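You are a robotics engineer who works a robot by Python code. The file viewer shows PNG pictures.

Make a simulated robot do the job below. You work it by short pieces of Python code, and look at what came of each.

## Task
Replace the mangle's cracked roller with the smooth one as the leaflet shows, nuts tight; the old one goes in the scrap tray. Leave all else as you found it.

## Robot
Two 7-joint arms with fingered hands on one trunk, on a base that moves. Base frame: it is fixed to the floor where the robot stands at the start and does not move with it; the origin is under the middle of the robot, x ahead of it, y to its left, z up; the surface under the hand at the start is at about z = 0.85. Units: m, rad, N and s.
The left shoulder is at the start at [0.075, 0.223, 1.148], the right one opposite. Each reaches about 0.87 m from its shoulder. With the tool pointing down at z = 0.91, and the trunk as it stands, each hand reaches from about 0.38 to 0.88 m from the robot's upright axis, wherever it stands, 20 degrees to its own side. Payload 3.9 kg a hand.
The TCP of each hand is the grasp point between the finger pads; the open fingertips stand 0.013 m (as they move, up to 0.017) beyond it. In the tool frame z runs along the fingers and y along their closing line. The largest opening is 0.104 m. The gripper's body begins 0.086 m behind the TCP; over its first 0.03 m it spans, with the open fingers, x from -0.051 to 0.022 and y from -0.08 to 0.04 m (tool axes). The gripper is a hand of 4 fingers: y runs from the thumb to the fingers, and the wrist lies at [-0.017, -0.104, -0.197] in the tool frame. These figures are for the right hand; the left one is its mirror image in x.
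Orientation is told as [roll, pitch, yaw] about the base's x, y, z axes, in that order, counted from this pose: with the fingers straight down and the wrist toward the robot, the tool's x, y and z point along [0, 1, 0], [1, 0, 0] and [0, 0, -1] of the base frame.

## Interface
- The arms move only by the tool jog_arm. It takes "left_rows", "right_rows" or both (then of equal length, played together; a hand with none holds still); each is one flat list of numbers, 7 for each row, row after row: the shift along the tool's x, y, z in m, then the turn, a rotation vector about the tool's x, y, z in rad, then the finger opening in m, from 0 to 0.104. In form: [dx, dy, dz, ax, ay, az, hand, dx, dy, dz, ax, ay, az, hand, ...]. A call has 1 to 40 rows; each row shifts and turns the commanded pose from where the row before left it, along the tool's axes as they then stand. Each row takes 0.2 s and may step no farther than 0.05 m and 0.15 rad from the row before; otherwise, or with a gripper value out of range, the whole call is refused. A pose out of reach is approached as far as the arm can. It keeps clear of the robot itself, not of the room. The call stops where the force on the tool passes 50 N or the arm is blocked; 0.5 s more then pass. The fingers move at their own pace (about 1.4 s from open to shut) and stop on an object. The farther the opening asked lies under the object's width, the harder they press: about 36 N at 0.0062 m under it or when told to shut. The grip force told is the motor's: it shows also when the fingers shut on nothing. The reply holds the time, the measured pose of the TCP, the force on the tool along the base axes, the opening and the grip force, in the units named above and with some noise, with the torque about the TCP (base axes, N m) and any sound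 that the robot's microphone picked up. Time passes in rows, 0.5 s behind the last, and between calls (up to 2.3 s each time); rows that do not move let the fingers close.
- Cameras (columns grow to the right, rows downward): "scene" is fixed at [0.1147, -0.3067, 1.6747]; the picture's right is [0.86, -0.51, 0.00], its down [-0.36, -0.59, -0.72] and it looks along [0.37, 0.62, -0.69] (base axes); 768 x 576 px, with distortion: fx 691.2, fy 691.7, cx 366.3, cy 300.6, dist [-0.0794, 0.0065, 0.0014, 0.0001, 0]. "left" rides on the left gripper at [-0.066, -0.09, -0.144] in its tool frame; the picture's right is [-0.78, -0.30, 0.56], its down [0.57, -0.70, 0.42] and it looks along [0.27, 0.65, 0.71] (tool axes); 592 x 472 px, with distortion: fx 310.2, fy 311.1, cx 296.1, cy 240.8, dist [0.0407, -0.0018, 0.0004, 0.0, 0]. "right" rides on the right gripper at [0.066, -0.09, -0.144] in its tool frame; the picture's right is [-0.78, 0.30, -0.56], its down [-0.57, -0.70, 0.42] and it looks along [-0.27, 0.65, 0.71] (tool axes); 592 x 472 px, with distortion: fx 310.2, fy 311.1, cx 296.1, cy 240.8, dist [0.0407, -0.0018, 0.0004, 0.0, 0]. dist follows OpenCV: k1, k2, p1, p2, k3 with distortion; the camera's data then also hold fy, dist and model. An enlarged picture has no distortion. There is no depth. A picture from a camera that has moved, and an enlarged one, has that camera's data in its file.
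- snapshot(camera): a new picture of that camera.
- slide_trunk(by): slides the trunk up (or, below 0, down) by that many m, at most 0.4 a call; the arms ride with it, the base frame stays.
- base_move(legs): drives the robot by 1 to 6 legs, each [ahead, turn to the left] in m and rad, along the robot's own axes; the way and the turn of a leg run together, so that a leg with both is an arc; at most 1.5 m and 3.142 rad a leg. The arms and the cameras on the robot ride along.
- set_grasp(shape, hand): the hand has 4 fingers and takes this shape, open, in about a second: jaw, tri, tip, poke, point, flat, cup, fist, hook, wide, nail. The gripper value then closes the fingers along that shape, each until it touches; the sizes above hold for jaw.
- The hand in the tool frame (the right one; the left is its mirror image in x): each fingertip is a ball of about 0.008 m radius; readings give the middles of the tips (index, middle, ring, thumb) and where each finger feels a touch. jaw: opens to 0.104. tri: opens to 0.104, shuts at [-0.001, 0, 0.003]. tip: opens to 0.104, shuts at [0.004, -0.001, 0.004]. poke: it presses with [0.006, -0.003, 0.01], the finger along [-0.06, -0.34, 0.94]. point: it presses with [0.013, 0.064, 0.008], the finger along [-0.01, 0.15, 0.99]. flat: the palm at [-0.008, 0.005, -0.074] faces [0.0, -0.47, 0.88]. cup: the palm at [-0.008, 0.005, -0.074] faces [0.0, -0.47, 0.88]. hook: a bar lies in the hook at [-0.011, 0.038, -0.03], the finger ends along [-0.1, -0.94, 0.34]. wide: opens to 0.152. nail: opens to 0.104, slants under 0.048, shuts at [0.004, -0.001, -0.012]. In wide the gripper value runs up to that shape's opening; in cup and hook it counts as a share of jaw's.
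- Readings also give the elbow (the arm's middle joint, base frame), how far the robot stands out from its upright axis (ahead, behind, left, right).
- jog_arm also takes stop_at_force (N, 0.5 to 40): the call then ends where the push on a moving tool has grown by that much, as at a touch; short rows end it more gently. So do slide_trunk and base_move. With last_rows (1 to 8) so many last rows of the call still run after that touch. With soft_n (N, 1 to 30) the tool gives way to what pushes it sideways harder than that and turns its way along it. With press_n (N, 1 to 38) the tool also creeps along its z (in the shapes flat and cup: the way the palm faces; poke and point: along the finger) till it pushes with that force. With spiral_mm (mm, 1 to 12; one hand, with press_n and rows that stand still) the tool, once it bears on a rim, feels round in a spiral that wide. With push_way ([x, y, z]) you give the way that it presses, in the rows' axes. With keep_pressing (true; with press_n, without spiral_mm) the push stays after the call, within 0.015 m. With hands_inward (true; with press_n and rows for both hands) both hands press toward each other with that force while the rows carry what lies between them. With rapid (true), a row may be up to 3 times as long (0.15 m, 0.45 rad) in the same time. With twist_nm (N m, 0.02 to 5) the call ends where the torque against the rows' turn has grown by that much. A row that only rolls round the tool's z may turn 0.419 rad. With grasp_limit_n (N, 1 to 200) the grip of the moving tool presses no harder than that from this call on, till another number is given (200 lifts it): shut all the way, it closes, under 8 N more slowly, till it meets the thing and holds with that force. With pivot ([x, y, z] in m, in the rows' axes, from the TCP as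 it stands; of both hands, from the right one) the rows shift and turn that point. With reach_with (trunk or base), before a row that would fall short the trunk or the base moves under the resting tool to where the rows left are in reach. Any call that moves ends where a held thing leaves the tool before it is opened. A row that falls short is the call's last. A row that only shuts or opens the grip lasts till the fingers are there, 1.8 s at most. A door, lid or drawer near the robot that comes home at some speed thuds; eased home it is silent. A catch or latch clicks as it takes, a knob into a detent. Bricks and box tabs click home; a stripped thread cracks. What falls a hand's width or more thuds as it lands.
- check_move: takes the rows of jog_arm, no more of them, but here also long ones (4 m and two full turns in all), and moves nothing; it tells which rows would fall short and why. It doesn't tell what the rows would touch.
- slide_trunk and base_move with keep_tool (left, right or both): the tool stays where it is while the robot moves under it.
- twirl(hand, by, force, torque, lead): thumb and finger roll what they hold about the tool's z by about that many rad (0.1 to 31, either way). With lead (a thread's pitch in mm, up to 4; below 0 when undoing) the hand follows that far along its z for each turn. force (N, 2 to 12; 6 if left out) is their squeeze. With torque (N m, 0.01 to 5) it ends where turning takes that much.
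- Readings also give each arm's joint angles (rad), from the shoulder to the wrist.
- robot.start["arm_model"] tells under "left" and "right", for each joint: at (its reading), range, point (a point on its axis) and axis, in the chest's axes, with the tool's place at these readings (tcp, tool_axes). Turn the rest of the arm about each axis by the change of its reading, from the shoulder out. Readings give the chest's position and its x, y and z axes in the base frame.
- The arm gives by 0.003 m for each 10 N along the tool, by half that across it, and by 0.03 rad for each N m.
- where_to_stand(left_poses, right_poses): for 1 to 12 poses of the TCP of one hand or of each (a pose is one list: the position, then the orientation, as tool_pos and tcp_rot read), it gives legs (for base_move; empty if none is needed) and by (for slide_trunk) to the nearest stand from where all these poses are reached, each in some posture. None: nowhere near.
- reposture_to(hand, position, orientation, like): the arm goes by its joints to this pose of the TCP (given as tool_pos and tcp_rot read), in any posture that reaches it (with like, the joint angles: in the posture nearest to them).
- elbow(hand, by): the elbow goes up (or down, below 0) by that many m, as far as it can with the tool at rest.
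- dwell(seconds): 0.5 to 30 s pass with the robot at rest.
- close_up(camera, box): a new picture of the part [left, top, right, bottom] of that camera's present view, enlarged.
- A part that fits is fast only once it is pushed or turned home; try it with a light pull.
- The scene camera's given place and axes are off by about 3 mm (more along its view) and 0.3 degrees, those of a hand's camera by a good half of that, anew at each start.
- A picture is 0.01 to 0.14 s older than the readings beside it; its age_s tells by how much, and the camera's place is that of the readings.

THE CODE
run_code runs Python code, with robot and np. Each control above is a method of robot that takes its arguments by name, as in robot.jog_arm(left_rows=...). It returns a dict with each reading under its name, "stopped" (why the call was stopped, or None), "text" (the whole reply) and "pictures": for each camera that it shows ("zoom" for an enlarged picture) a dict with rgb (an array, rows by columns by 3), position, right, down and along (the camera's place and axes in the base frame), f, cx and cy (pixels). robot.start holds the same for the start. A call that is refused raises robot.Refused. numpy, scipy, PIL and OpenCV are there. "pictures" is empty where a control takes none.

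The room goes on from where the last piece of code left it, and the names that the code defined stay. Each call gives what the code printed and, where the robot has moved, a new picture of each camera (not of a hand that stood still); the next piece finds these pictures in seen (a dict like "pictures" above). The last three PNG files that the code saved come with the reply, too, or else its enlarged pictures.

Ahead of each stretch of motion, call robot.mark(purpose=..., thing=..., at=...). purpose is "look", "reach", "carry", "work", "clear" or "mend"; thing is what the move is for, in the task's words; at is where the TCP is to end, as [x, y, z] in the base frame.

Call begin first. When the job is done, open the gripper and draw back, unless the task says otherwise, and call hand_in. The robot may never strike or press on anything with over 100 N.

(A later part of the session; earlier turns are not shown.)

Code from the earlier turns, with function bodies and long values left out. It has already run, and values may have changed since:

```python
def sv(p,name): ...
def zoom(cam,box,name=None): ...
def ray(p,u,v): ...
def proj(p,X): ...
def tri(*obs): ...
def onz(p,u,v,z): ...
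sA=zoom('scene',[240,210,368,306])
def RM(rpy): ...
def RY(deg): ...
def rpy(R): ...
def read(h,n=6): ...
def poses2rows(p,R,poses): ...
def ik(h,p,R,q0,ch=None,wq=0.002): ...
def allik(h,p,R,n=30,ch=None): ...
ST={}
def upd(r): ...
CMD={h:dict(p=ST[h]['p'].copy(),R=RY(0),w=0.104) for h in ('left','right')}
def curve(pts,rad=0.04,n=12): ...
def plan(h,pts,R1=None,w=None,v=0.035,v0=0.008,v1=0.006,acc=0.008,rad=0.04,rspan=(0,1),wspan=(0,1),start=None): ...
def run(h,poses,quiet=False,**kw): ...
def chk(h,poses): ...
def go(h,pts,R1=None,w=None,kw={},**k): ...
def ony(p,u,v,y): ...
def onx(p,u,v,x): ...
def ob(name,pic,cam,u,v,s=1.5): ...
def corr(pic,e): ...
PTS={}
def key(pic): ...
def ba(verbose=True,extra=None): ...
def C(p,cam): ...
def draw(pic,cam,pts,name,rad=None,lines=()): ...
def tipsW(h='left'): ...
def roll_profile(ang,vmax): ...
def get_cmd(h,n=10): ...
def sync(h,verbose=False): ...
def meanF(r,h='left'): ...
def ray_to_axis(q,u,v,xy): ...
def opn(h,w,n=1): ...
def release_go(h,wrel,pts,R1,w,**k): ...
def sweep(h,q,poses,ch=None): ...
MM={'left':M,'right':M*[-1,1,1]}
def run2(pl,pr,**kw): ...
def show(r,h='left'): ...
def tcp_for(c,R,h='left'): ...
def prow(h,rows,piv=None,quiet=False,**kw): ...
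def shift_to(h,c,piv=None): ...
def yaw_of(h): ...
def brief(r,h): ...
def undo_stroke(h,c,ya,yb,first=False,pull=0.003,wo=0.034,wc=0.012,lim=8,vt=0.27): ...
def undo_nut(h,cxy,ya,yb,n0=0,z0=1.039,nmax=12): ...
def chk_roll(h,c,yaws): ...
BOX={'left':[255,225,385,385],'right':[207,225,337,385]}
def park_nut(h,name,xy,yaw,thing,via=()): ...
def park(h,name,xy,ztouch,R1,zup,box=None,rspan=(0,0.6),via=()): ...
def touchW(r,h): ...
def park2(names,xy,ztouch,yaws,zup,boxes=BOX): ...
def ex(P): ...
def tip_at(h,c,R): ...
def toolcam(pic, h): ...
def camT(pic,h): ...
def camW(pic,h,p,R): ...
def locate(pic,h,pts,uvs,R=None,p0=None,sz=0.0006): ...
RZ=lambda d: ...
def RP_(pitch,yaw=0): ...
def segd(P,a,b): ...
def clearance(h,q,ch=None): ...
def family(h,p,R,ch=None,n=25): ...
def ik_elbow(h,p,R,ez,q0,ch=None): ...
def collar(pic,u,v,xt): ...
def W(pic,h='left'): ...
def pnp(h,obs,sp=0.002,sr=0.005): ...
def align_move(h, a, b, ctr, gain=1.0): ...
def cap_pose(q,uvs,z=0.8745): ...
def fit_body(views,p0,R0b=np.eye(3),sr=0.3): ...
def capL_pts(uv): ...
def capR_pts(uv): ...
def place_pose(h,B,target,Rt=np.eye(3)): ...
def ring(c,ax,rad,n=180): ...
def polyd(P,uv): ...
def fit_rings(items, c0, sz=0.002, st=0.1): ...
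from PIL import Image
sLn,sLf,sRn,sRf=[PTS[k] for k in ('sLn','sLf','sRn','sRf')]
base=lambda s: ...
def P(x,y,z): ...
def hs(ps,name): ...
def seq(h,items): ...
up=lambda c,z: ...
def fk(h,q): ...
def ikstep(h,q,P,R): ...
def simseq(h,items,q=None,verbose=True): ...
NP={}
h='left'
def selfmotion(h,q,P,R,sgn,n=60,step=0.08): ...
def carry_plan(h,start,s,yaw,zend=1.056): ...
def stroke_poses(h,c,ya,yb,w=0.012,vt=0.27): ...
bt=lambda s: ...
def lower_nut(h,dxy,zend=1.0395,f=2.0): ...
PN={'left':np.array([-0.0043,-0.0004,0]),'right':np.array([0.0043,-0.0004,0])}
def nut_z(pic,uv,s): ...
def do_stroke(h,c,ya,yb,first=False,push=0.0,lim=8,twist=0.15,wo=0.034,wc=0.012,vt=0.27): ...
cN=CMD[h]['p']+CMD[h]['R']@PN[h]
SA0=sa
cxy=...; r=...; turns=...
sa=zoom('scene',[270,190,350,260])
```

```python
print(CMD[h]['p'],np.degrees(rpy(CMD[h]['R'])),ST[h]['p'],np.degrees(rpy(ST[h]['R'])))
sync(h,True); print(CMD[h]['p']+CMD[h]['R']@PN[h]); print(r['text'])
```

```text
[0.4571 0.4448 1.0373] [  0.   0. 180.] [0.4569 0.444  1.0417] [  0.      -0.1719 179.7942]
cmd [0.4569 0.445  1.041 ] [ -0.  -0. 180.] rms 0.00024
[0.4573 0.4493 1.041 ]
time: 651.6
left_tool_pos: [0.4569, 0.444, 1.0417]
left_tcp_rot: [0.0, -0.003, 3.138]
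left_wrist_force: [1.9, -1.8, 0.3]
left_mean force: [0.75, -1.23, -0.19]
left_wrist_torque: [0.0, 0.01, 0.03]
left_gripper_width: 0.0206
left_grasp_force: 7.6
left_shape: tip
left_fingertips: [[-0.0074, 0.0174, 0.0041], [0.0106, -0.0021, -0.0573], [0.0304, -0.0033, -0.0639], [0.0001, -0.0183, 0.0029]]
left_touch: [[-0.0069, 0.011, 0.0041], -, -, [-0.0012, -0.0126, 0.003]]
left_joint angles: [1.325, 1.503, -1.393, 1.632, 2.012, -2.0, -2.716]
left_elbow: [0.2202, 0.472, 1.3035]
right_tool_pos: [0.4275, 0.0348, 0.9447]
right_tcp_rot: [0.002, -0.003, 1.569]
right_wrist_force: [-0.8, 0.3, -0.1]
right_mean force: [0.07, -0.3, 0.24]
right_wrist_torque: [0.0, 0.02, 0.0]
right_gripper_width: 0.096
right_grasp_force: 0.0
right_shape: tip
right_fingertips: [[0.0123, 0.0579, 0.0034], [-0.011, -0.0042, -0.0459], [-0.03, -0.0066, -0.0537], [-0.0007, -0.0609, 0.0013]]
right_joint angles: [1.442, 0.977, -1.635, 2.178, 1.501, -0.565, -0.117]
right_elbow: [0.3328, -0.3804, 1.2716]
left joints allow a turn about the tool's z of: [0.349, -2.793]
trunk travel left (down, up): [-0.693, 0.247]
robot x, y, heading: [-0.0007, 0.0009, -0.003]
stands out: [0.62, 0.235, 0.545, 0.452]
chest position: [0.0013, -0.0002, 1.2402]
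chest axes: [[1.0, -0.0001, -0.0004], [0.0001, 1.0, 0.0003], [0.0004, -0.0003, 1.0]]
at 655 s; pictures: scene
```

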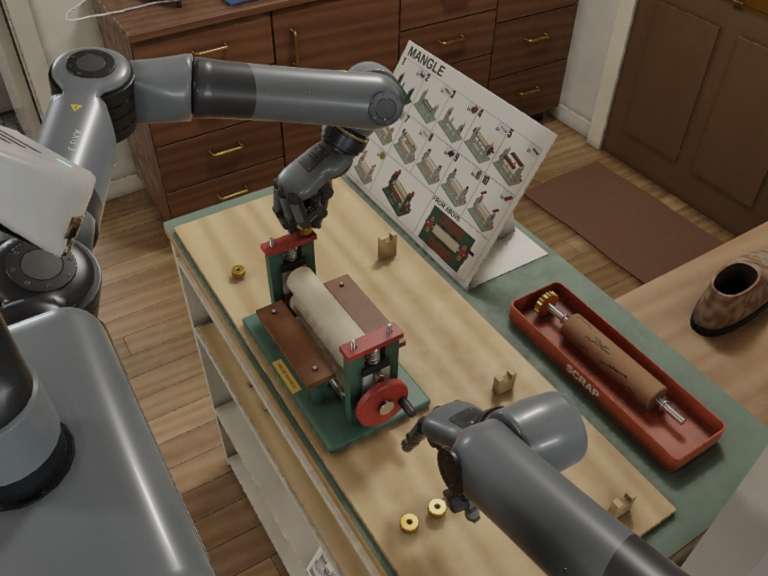

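```python
def do_stroke(h,c,ya,yb,first=False,push=0.0,lim=8,twist=0.15,wo=0.034,wc=0.012,vt=0.27):
    piv=PN[h]; rows=[]
    if not first:
        d=np.array(shift_to(h,c,piv)); back=np.radians(((yaw_of(h)-ya)%360)-360)
        pr=roll_profile(back,0.38)
        rows+=[[0,0,0,0,0,0,wo],list(d)+[0,0,0,wo]]+[[0,0,0,0,0,a,wo] for a in pr]+[[0,0,0,0,0,0,wc]]
        if push: rows+=[[0,0,push,0,0,0,wc]]
    rows+=[[0,0,0,0,0,a,wc] for a in roll_profile(np.radians(ya-yb),vt)]+[[0,0,0,0,0,0,wc]]*2
    assert len(rows)<=40,len(rows)
    flat=[float(x) for row in rows for x in row]
    t=robot.check_move(**{h+'_rows':flat},pivot=[float(x) for x in piv])['text']
    if 'every row is in reach' not in t: print(t); raise RuntimeError('reach')
    r=prow(h,rows,piv,quiet=True,grasp_limit_n=lim,twist_nm=twist); sync(h); brief(r,h); return r
r=do_stroke(h,[*cxy,1.0378],-15,-180,lim=12,twist=0.2,vt=0.16)
print(r['text'].split('\n')[:3],[k for k in r if 'sound' in k or 'stop' in k],yaw_of(h),CMD[h]['p'])
a=zoom('left',BOX['left'],'n.png'); sa=zoom('scene',[270,190,350,260]); hs([SA0,sa],'sa.png')
```

```text
t 665.9 None F [-1.21 -1.07  0.1 ] T [0.03 0.02 0.03] w 0.0181 pinch [0.4581 0.4485 1.0372] yaw 180.0 [[-0.0071, 0.0106, 0.0046], None, None, [-0.0019, -0.0128, 0.0031]] []
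['time: 665.9', 'left_tool_pos: [0.4568, 0.4445, 1.0372]', 'left_tcp_rot: [0.002, 0.001, -3.142]'] ['stopped'] 179.9169017408414 [0.4571 0.4448 1.0378]
at 667 s; pictures: scene, left, n.png, sa.png
```

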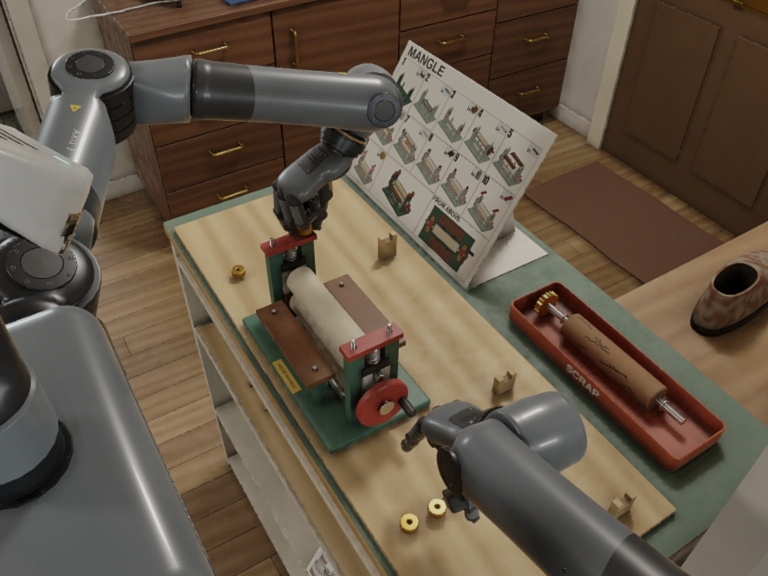

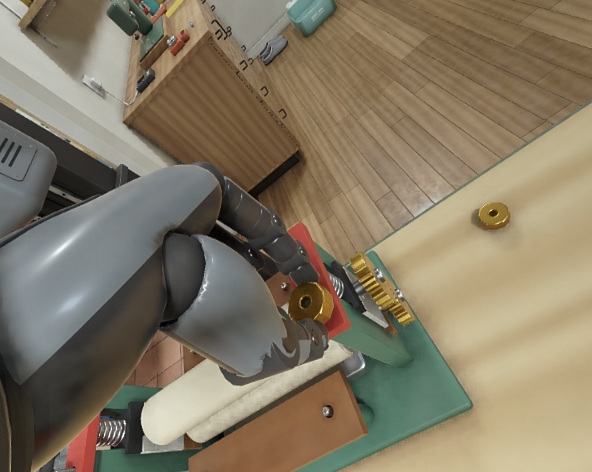

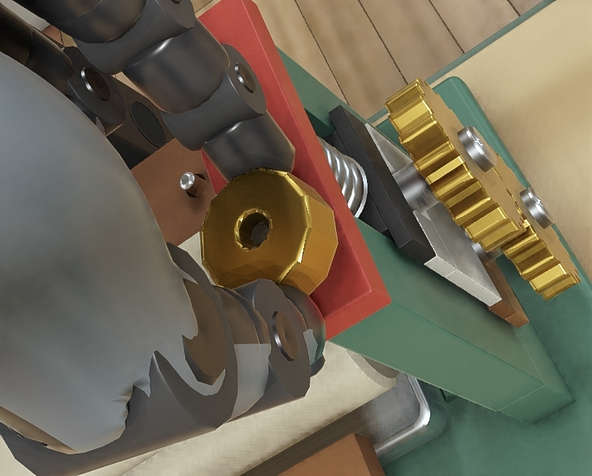

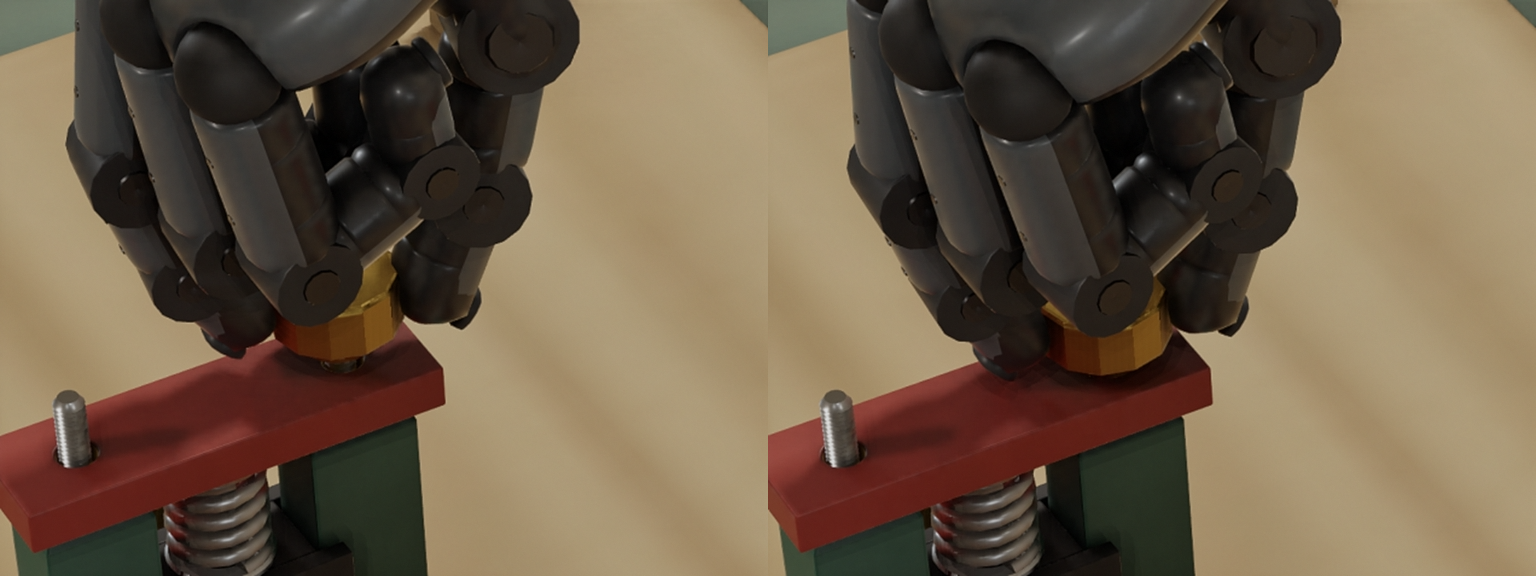

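```python
turns+=165/360
r=do_stroke(h,[*cxy,1.0382],-15,-180,lim=12,twist=0.2,vt=0.16)
print([l for l in r['text'].split('\n') if 'stop' in l or 'sound' in l or 'hear' in l],yaw_of(h),CMD[h]['p'])
a=zoom('left',BOX['left'],'n.png'); sa=zoom('scene',[270,190,350,260]); hs([SA0,sa],'sa.png')
```

```text
t 680.4 None F [-0.11 -0.11  0.34] T [-0.01 -0.01  0.13] w 0.0211 pinch [0.4589 0.4491 1.0383] yaw -180.0 [[-0.0075, 0.0119, 0.0042], None, None, [-0.0009, -0.0113, 0.0027]] []
[] 179.9259364786999 [0.457  0.4448 1.0383]
at 681 s; pictures: scene, left, n.png, sa.png
```

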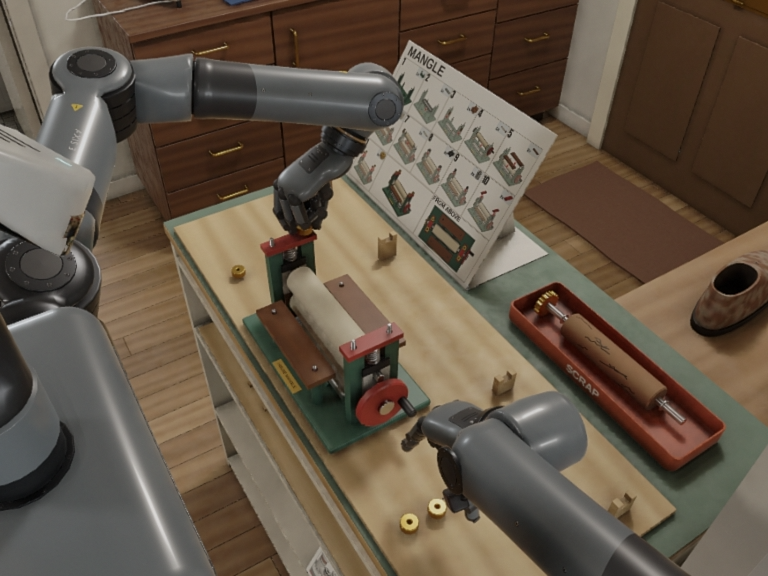

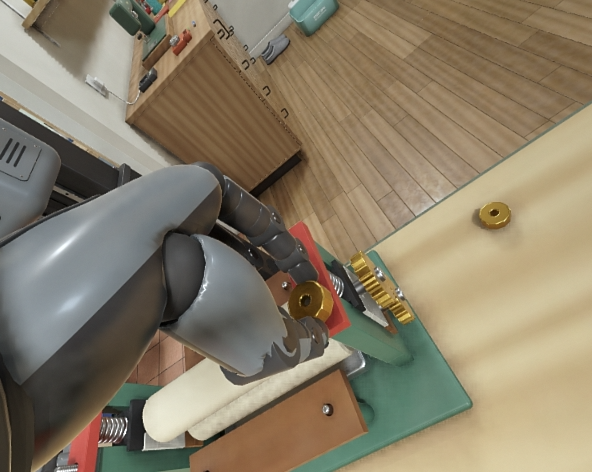

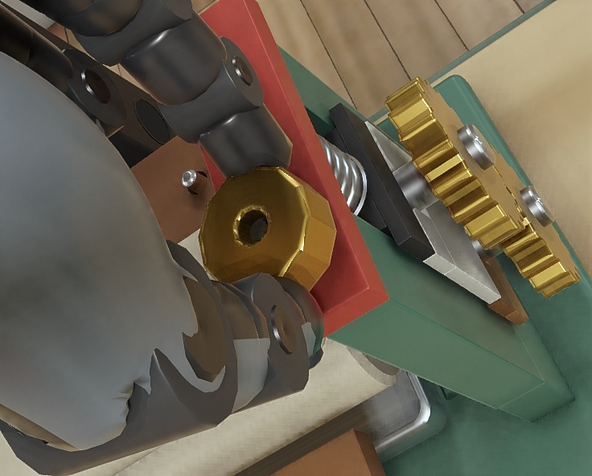

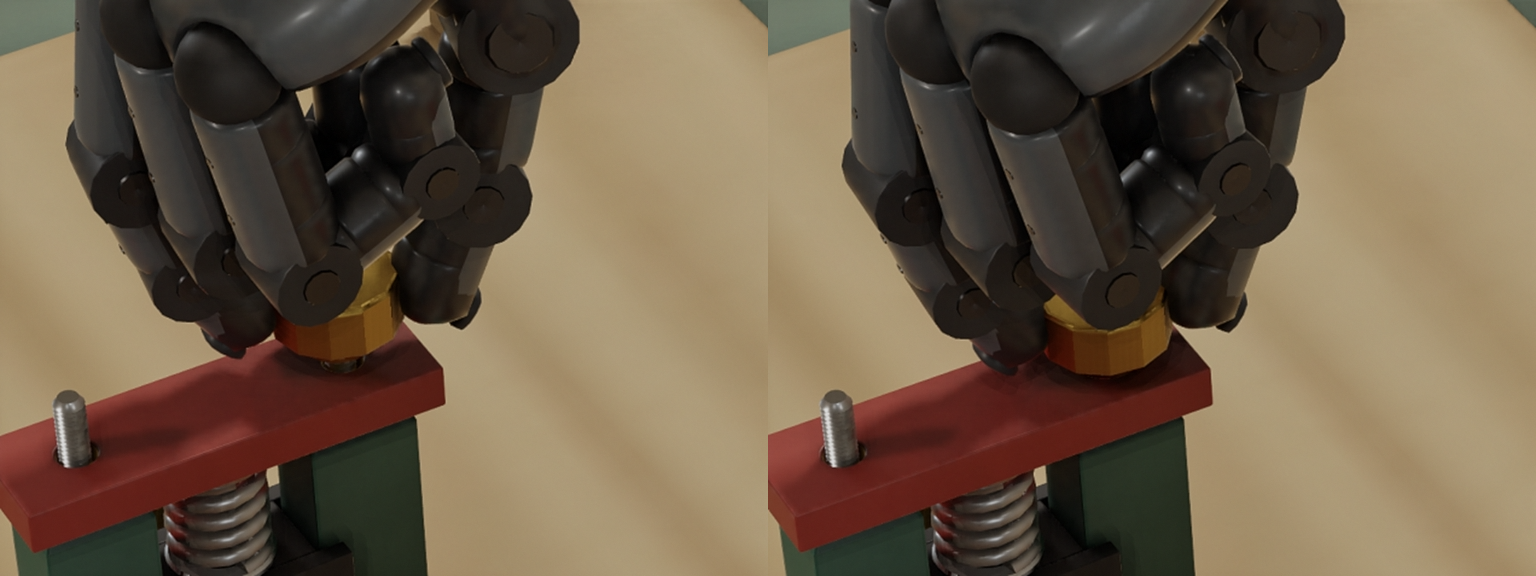

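```python
now=zoom('scene',[240,210,368,306])
def crop(p,b,s=4): return np.array(Image.fromarray(np.asarray(p['rgb']).astype(np.uint8)).crop(b).resize(((b[2]-b[0])*s,(b[3]-b[1])*s),Image.BICUBIC))
bx=(310,50,480,200)
Image.fromarray(np.hstack([crop(sA,bx),crop(now,bx)])).save('cmp.png')
print(sA['rgb'].shape,now['rgb'].shape)
```

```text
(576, 768, 3) (576, 768, 3)
at 683 s; pictures: cmp.png
```

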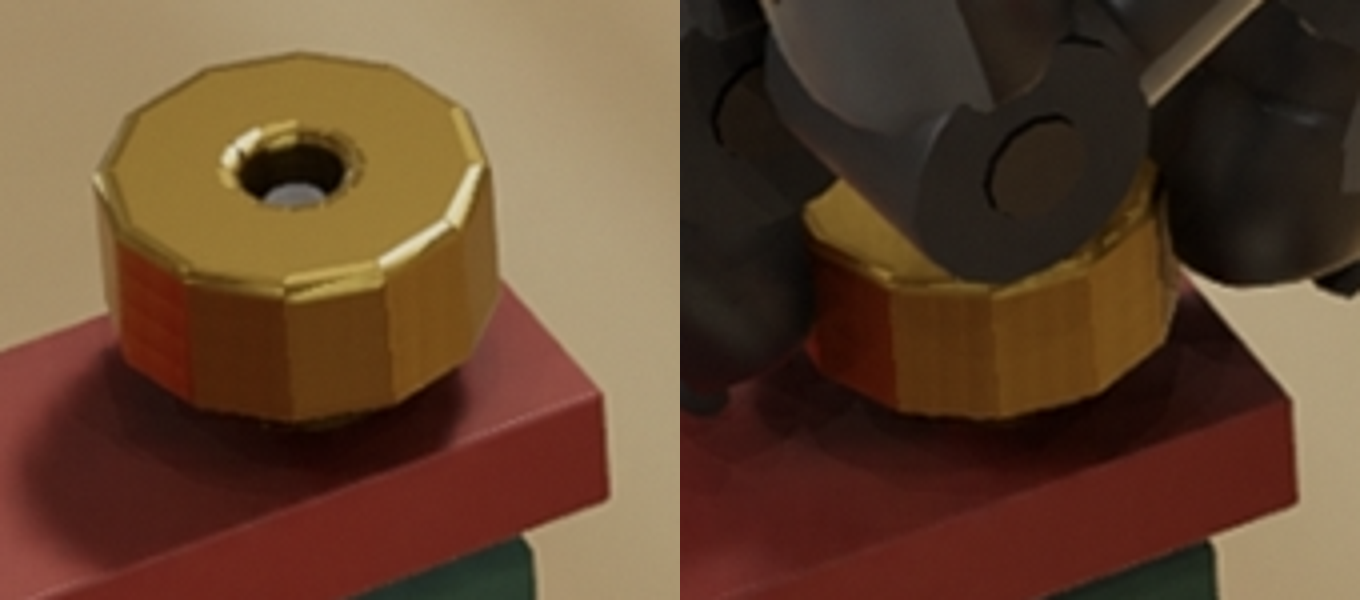

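```python
before=zoom('scene',[290,212,322,240])
rows=[[0,0,0,0,0,0,0.012]]+[[0,0,0,0,0,0.052,0.012]]*5+[[0,0,0,0,0,0,0.012]]*2
print(robot.check_move(left_rows=[float(x) for row in rows for x in row],pivot=[float(x) for x in PN[h]])['text'].split('\n')[0])
r=prow(h,rows,PN[h],quiet=False,grasp_limit_n=20,twist_nm=0.12); sync(h,True)
after=zoom('scene',[290,212,322,240]); hs([before,after],'cmp.png')
a=zoom('left',BOX['left'],'n.png')
```

```text
every row is in reach
left t 688.4 stop None | p [0.4573 0.4453 1.0378] rpy [ -0.2   0.1 165.6] w 0.0188 g 20.2 F [2.3 0.  0.8] T [-0.01  0.04  0.24]
    left_mean force: [2.24, -0.11, 1.17] | left_touch: [[-0.0074, 0.0118, 0.004], -, -, [0.0, -0.0115, 0.0027]] | left joints allow a turn about the tool's z of: [0.0, -3.142]
    pinch at [0.4596 0.4489 1.0378] cmd [0.4582 0.4485 1.0383]
cmd [0.4559 0.445  1.0383] [ -0.01   0.   165.02] rms 0.00026
at 690 s; pictures: scene, left, cmp.png, n.png
```

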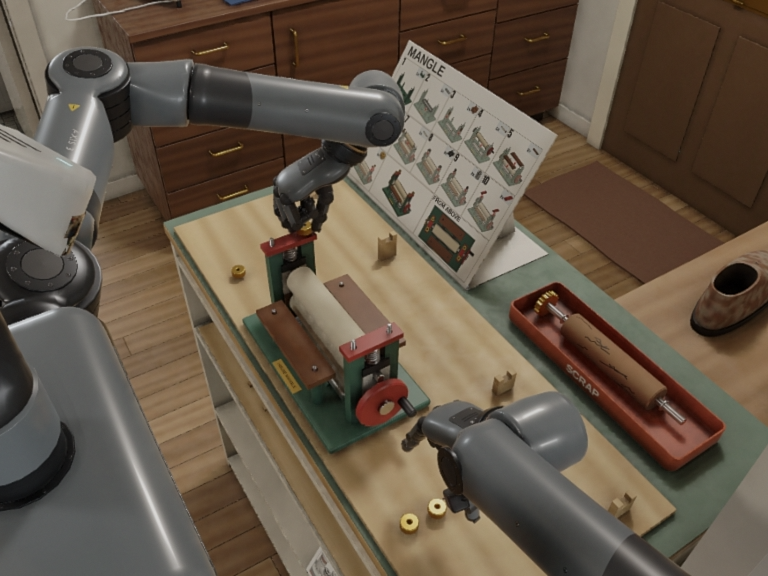

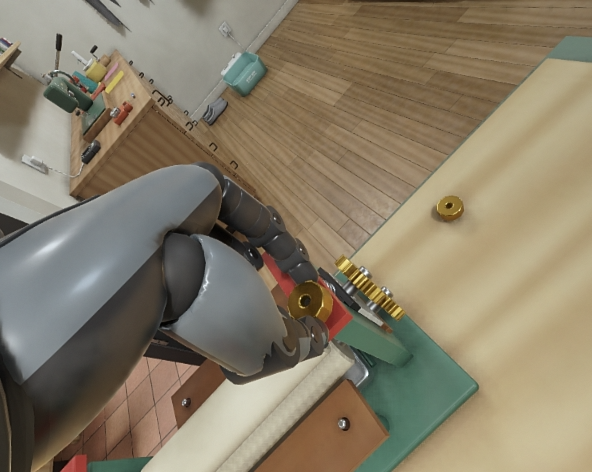

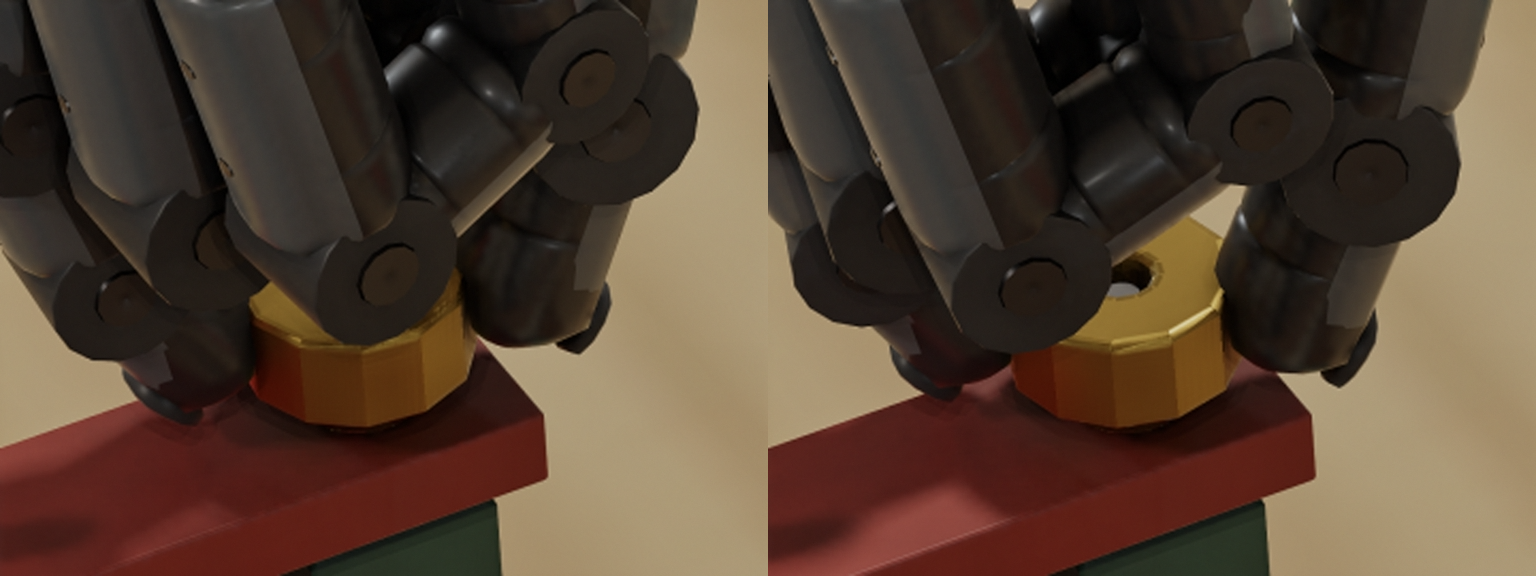

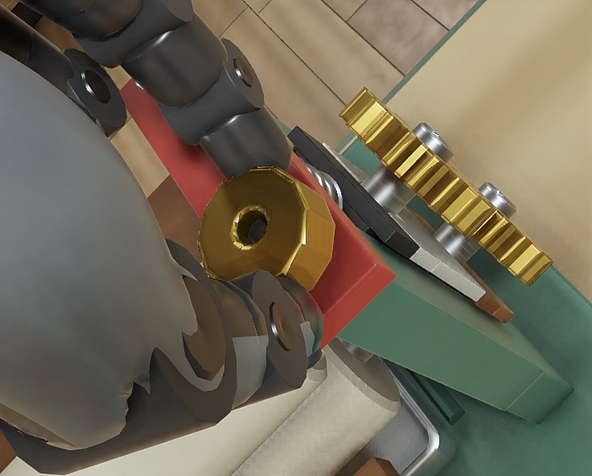

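```python
def to_nut_plan(h,c,yaw,ya_now,zend=0.8753,wrel=0.034):
    # release, lift off, swing back through the unwrapped yaw, come down round the parked nut
    st=dict(CMD[h]); st['w']=wrel; p=CMD[h]['p']+CMD[h]['R']@MM[h]
    mid=np.array([p[0]+0.8*(c[0]-p[0]),p[1]+0.9*(c[1]-p[1]),1.065])
    Cv=curve([p,[p[0],p[1],1.085],mid,[c[0],c[1],0.96],[c[0],c[1],zend]],0.03); s=np.r_[0,np.cumsum(np.linalg.norm(np.diff(Cv,axis=0),axis=1))]; L=s[-1]
    ang=abs(np.radians(yaw-ya_now)); s0,s1=0.025,L-0.05
    g=np.linspace(0,L,400); vv=np.minimum(0.033,np.minimum(np.sqrt(0.006**2+2*0.005*g),np.sqrt(0.003**2+2*0.003*(L-g))))
    m=(g>=s0-0.01)&(g<=s1+0.01); vv=np.where(m,np.minimum(vv,0.14*(s1-s0)/max(ang,1e-3)),vv)
    T=np.r_[0,np.cumsum(np.diff(g)/(0.5*(vv[1:]+vv[:-1])))]; N=int(np.ceil(T[-1])); out=opn(h,wrel)
    for d in np.interp(np.linspace(0,T[-1],N+1)[1:],T,g):
        P=np.array([np.interp(d,s,Cv[:,k]) for k in range(3)]); a=np.clip((d-s0)/(s1-s0),0,1); R=RY(ya_now+(yaw-ya_now)*a)
        out.append((tcp_for(P,R,h),R,wrel+(0.038-wrel)*a))
    return out
c=np.array([*NP['Ln'][0][:2],0.8753])
for yp in (-15,-30,-45,-60,-75,-90):
    ps=to_nut_plan(h,c,yp,-195); st=dict(p=ps[-1][0],R=ps[-1][1],w=0.012); ps1=carry_plan(h,st,sLn,-15)
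    print(yp,len(ps),len(ps1),robot.check_move(left_rows=poses2rows(CMD[h]['p'],CMD[h]['R'],(ps+ps1)[:40]))['text'].split('\nleft finger')[0][:250])
```

```text
-15 31 16 every row is in reach
-30 29 16 left hand would fall short: row 27, 29 (row 27: joint 5 at its end (1 is at the shoulder); short by 0.01 m and 0.0 rad; another posture of the arm reaches the last pose; with reach_with the robot looks for a place from which the rows are in reach)
-45 27 16 every row is in reach
-60 25 16 every row is in reach
-75 24 16 every row is in reach
-90 22 17 every row is in reach
at 693 s; pictures: scene
```

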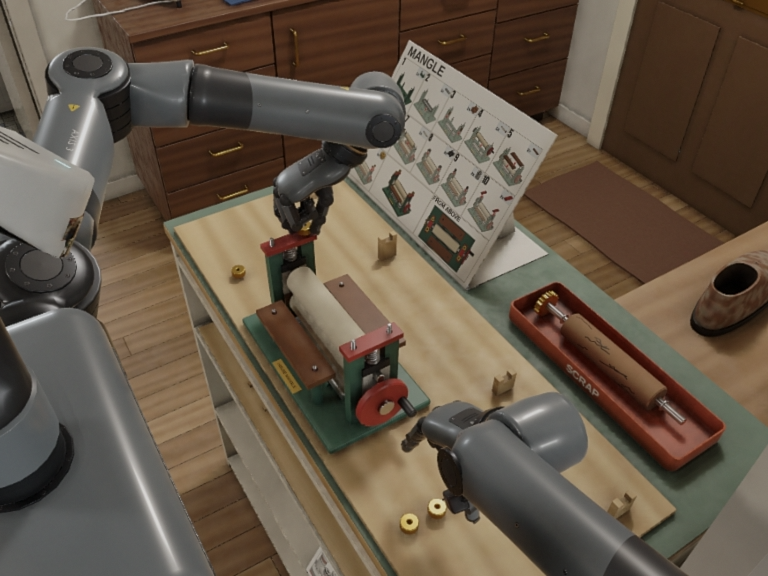

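```python
ps=to_nut_plan(h,c,-75,-195)
robot.mark(purpose='reach',thing='nut',at=[float(x) for x in ps[-1][0]])
r=run(h,ps,grasp_limit_n=8); sync(h,True); print(ST[h]['q'])
a=zoom('left',BOX['left'],'n.png')
now=zoom('scene',[240,210,368,306]); Image.fromarray(np.hstack([crop(sA,bx),crop(now,bx)])).save('cmp.png')
```

```text
left t 699.5 stop None | p [0.3902 0.5903 0.8743] rpy [ -0.2  -0.1 -74.8] w 0.0348 g 0.0 F [-0.3 -0.1  0.5] T [-0.01  0.01 -0.01]
    left joints allow a turn about the tool's z of: [1.571, -0.698]
    meas-cmd mm [-1.6 -0.2 -1. ]
cmd [0.3917 0.5905 0.8752] [ -0.    -0.   -74.97] rms 0.00025
[ 0.995  1.599 -1.714  1.063  2.806 -1.271 -2.1  ]
at 700 s; pictures: scene, left, n.png, cmp.png
```

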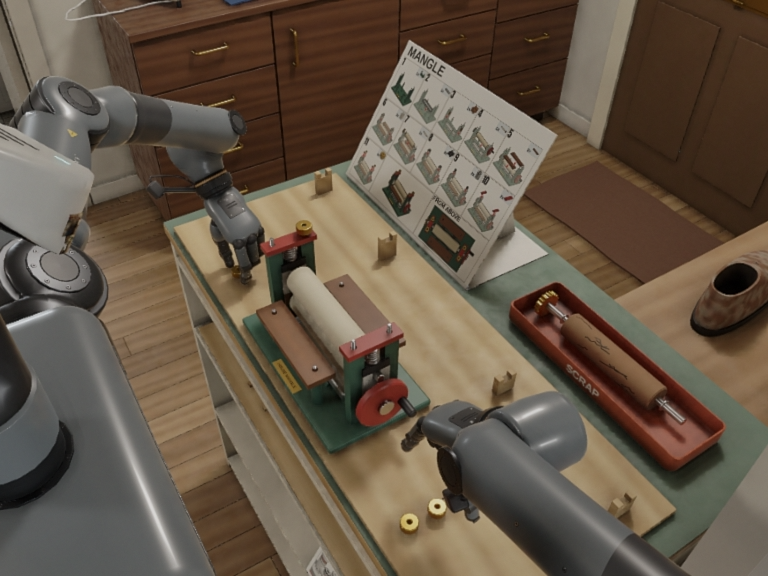

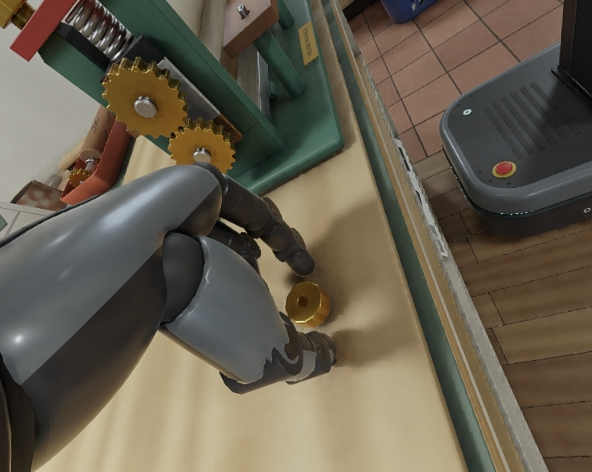

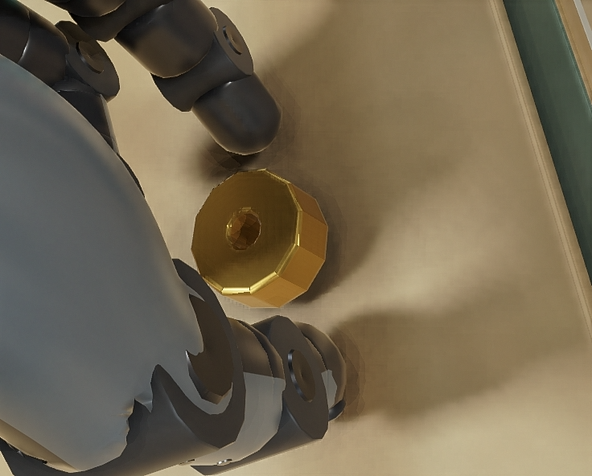

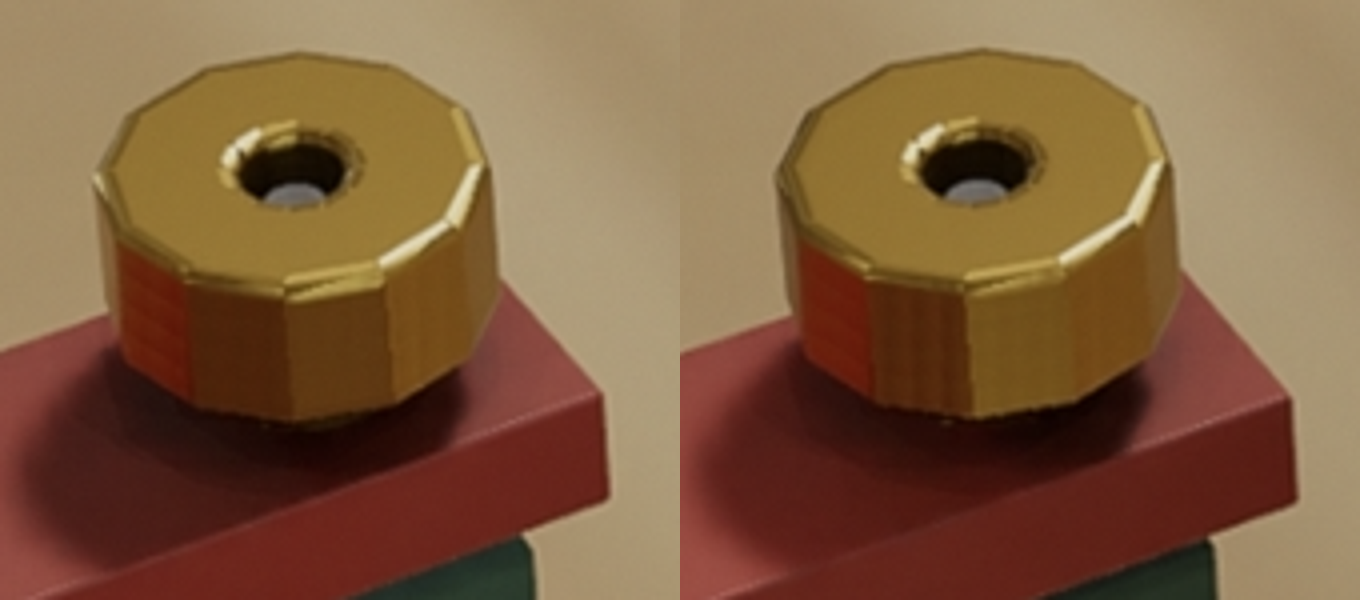

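```python
def centre_and_pinch(h,pic,uv):
    X=onz(W(pic,h),*uv,ST[h]['p'][2]*0.5+CMD[h]['p'][2]*0.5+0.0028 if False else 0.8778+(CMD[h]['p'][2]-ST[h]['p'][2])*0.5)
    d=np.array(shift_to(h,X,PN[h])); d[2]=0; print('shift mm',(d*1000).round(1))
    p=CMD[h]['p']+CMD[h]['R']@d; R=CMD[h]['R'].copy()
    ps=([(p,R,CMD[h]['w'])] if np.linalg.norm(d)>0.0007 else [])
    p=ps[0][0] if ps else CMD[h]['p'].copy()
    return ps+[(p,R,0.012)]
ps=centre_and_pinch(h,a,(243,229))
robot.mark(purpose='carry',thing='nut',at=[float(x) for x in tcp_for(up(sLn,1.042),RY(-15),h)])
r=run(h,ps,grasp_limit_n=8)
a0=zoom('left',BOX['left'])
ps1=carry_plan(h,CMD[h],sLn,-15); ps2=stroke_poses(h,up(sLn,1.042),-15,-180,vt=0.33); ps3=stroke_poses(h,up(sLn,1.042),-180,-15,vt=0.40)
ok=chk(h,ps1+ps2+ps3)
if ok and ST[h]['g']>5 and 0.017<ST[h]['w']<0.027:
    r=run(h,ps1); sync(h,True)
a=zoom('left',BOX['left']); hs([a0,a],'n.png'); sa=zoom('scene',[240,200,320,270],'sa.png')
```

```text
shift mm [2.1 0.1 0. ]
left t 701.7 stop None | p [0.3935 0.5918 0.8766] rpy [ -0.2  -0.1 -74.8] w 0.0214 g 7.7 F [ 0.5 -0.1  0.4] T [-0.02  0.01  0.01]
    left_touch: [[-0.0074, 0.0113, 0.0035], -, -, [0.0011, -0.0113, 0.0029]] | left joints allow a turn about the tool's z of: [1.571, -0.698]
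    meas-cmd mm [-0.2  0.9  1.4]
37 rows: every row is in reach
left fingertips at the last pose, as now bent (base frame): [[0.421, 0.44, 1.038], [0.407, 0.464, 1.095], [0.408, 0.483, 1.103], [0.389, 0.458, 1.039]]
left t 705.4 stop None | p [0.4065 0.4537 1.0551] rpy [ -0.2   0.1 -15.2] w 0.0217 g 8.0 F [-0.8  0.9 -0.7] T [-0.05 -0.01  0.02]
    left_touch: [[-0.0077, 0.0121, 0.0048], -, -, [-0.0016, -0.012, 0.0032]] | left joints allow a turn about the tool's z of: [3.316, -0.175]
    meas-cmd mm [-0.1  1.1 -0.9]
cmd [0.4067 0.4525 1.0559] [ -0.01   0.02 -15.01] rms 0.00027
at 707 s; pictures: scene, left, n.png, sa.png
```

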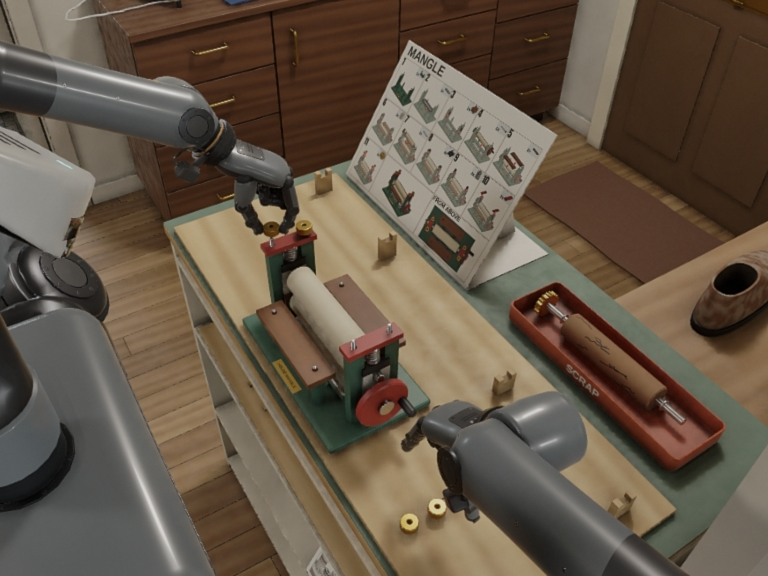

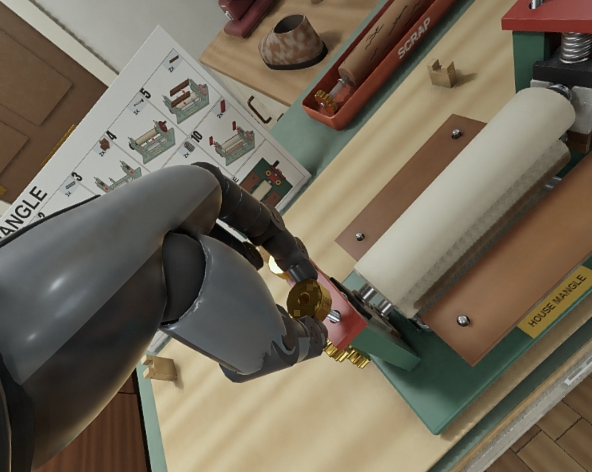

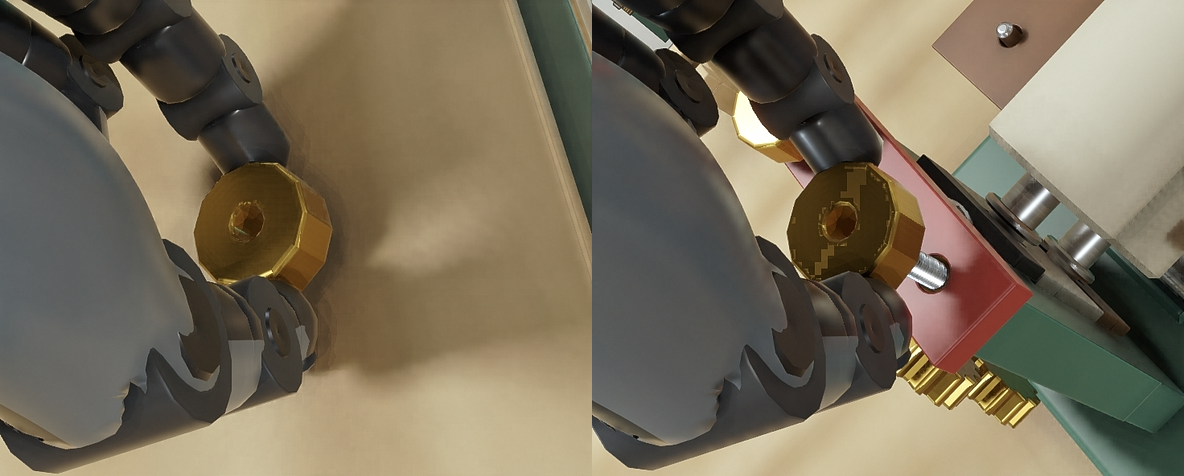

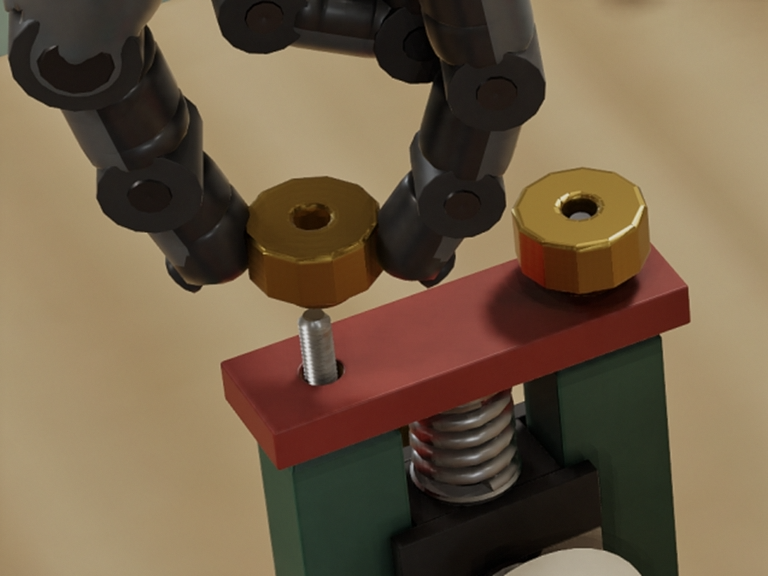

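```python
print(proj(C(sa,'scene'),[sLn]),proj(W(a,'left'),[bt(sLn),PTS['pinLf']]))
pL,RL=pnp('left',[(a,bt(sLn),(933-592,274)),(a,PTS['pinLf'],(1005-592,30))])
X,e=tri((C(sa,'scene'),312,215),(camW(a,'left',pL,RL),839-592,221)); print(X,e,(X-sLn)*1000)
print('hand only',(onz(camW(a,'left',pL,RL),839-592,221,X[2])-sLn)*1000,'scene only',(onz(C(sa,'scene'),312,215,X[2])-sLn)*1000)
print('in tool',(RL.T@(X-pL)*1000).round(1))
```

```text
[[316.0045 315.0795]] [[342.5623 277.483 ]
 [412.5178  32.2722]]
pnp d mm [-0.5  0.3 -0.5] deg [ 0.03 -0.07  0.09] res [ 0.2  0.1 -0.3  0. ]
[0.4057 0.4491 1.0591] [0.0002, 0.0002] [ 1.4309  0.0451 21.8254]
hand only [ 1.1549 -0.0373 21.8254] scene only [ 1.6715  0.2621 21.8254]
in tool [-3.7  0.5 -3.7]
at 707 s; pictures: none, as the robot has not moved
```

```python
r=lower_nut('left',(-0.0012,0.0),zend=1.039)
a=zoom('left',BOX['left'],'n.png'); sa=zoom('scene',[240,200,320,270],'sa.png')
```

```text
left t 710.7 stop stopped in row 8 (left hand): the force on the tool changed by as much as was asked; the commanded pose now lies on the row's line, as far along as the tool got | p [0.4061 0.4526 1.0482] rpy [ -0.1   0.1 -15.2] w 0.0218 g 8.1 F [-0.5  0.2 -0.7] T [-0.01  0.01 -0.03]
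    left_touch: [[-0.008, 0.0113, 0.0041], -, -, [-0.0011, -0.0125, 0.0032]] | left joints allow a turn about the tool's z of: [3.316, -0.175]
    meas-cmd mm [0. 0. 0.]
cmd [0.4054 0.4525 1.0486] [ -0.02   0.01 -15.01] rms 0.00027
at 712 s; pictures: scene, left, n.png, sa.png
```

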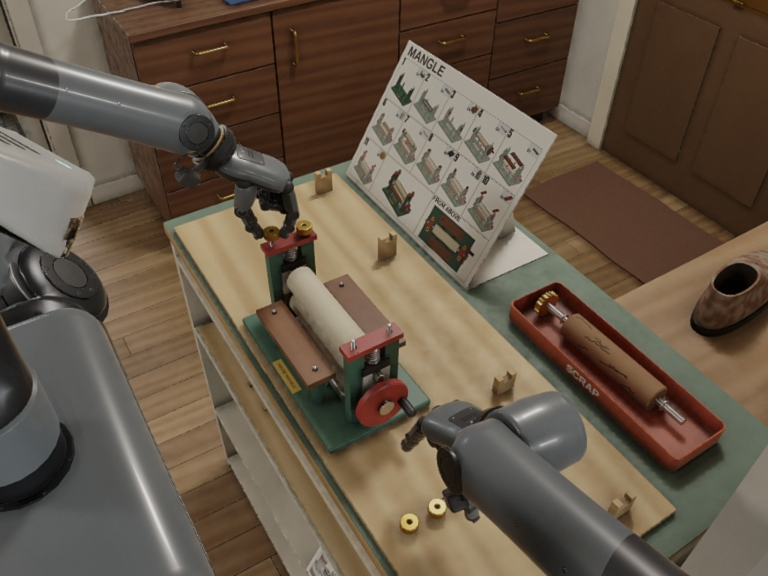

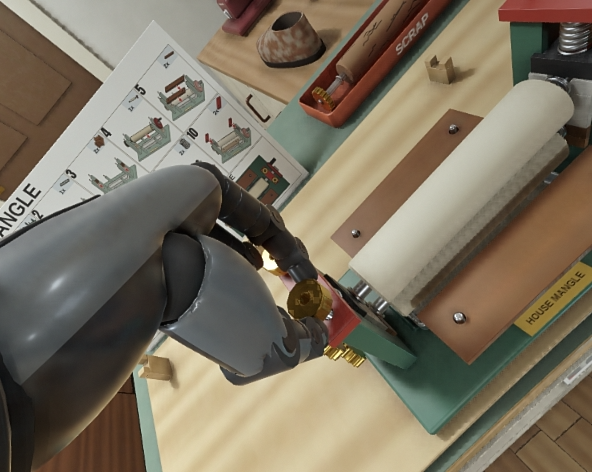

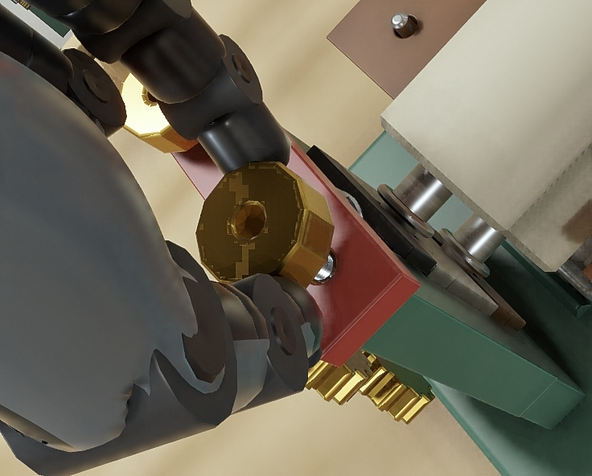

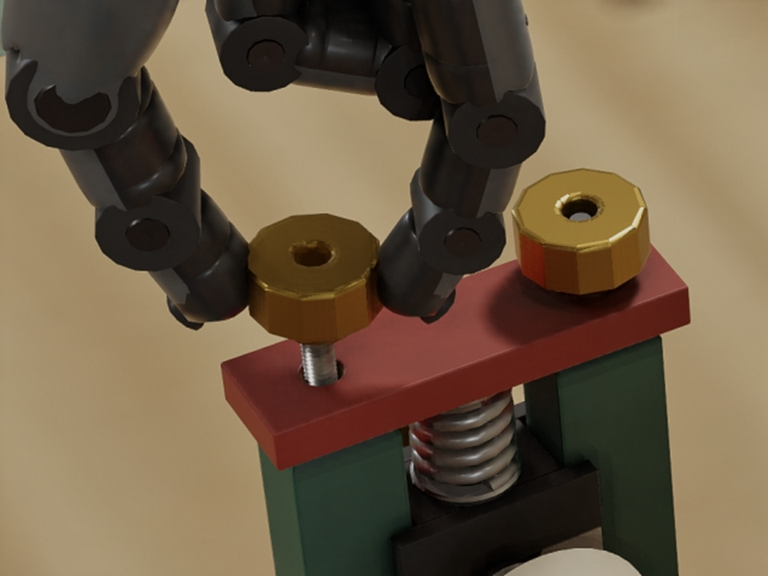

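```python
print(nut_z(sa,(311,252),sLn),(onz(C(sa,'scene'),311,252,1.0517)-sLn)*1000)
pL,RL=pnp('left',[(a,PTS['pinLf'],(399,20)),(a,bt(sLn),(325,266))])
X,e=tri((C(sa,'scene'),311,252),(camW(a,'left',pL,RL),248,220)); print((X-sLn)*1000,e)
```

```text
(np.float64(1.0516), 0.0005) [ 0.3943 -0.3487 14.4413]
pnp d mm [0.5 0.  0.1] deg [ 0.01  0.22 -0.16] res [ 0.7  0.3 -0.5 -0.2]
[ 0.5339 -0.677  15.0094] [0.0004, 0.0004]
at 712 s; pictures: none, as the robot has not moved
```

```python
r=lower_nut('left',(-0.0003,0.0005),zend=1.039,f=2.5)
a=zoom('left',BOX['left'],'n.png'); sa=zoom('scene',[240,200,320,270],'sa.png')
```

```text
left t 715.2 stop None | p [0.4063 0.4531 1.0417] rpy [ -0.1   0.  -15.2] w 0.0226 g 8.2 F [-0.6 -0.5  1.9] T [-0.01 -0.02  0.03]
    left_touch: [[-0.0081, 0.0122, 0.0041], -, -, [-0.0012, -0.0117, 0.0019]] | left joints allow a turn about the tool's z of: [3.316, -0.175]
    meas-cmd mm [1.2 0.1 1.6]
at 716 s; pictures: scene, left, n.png, sa.png
```

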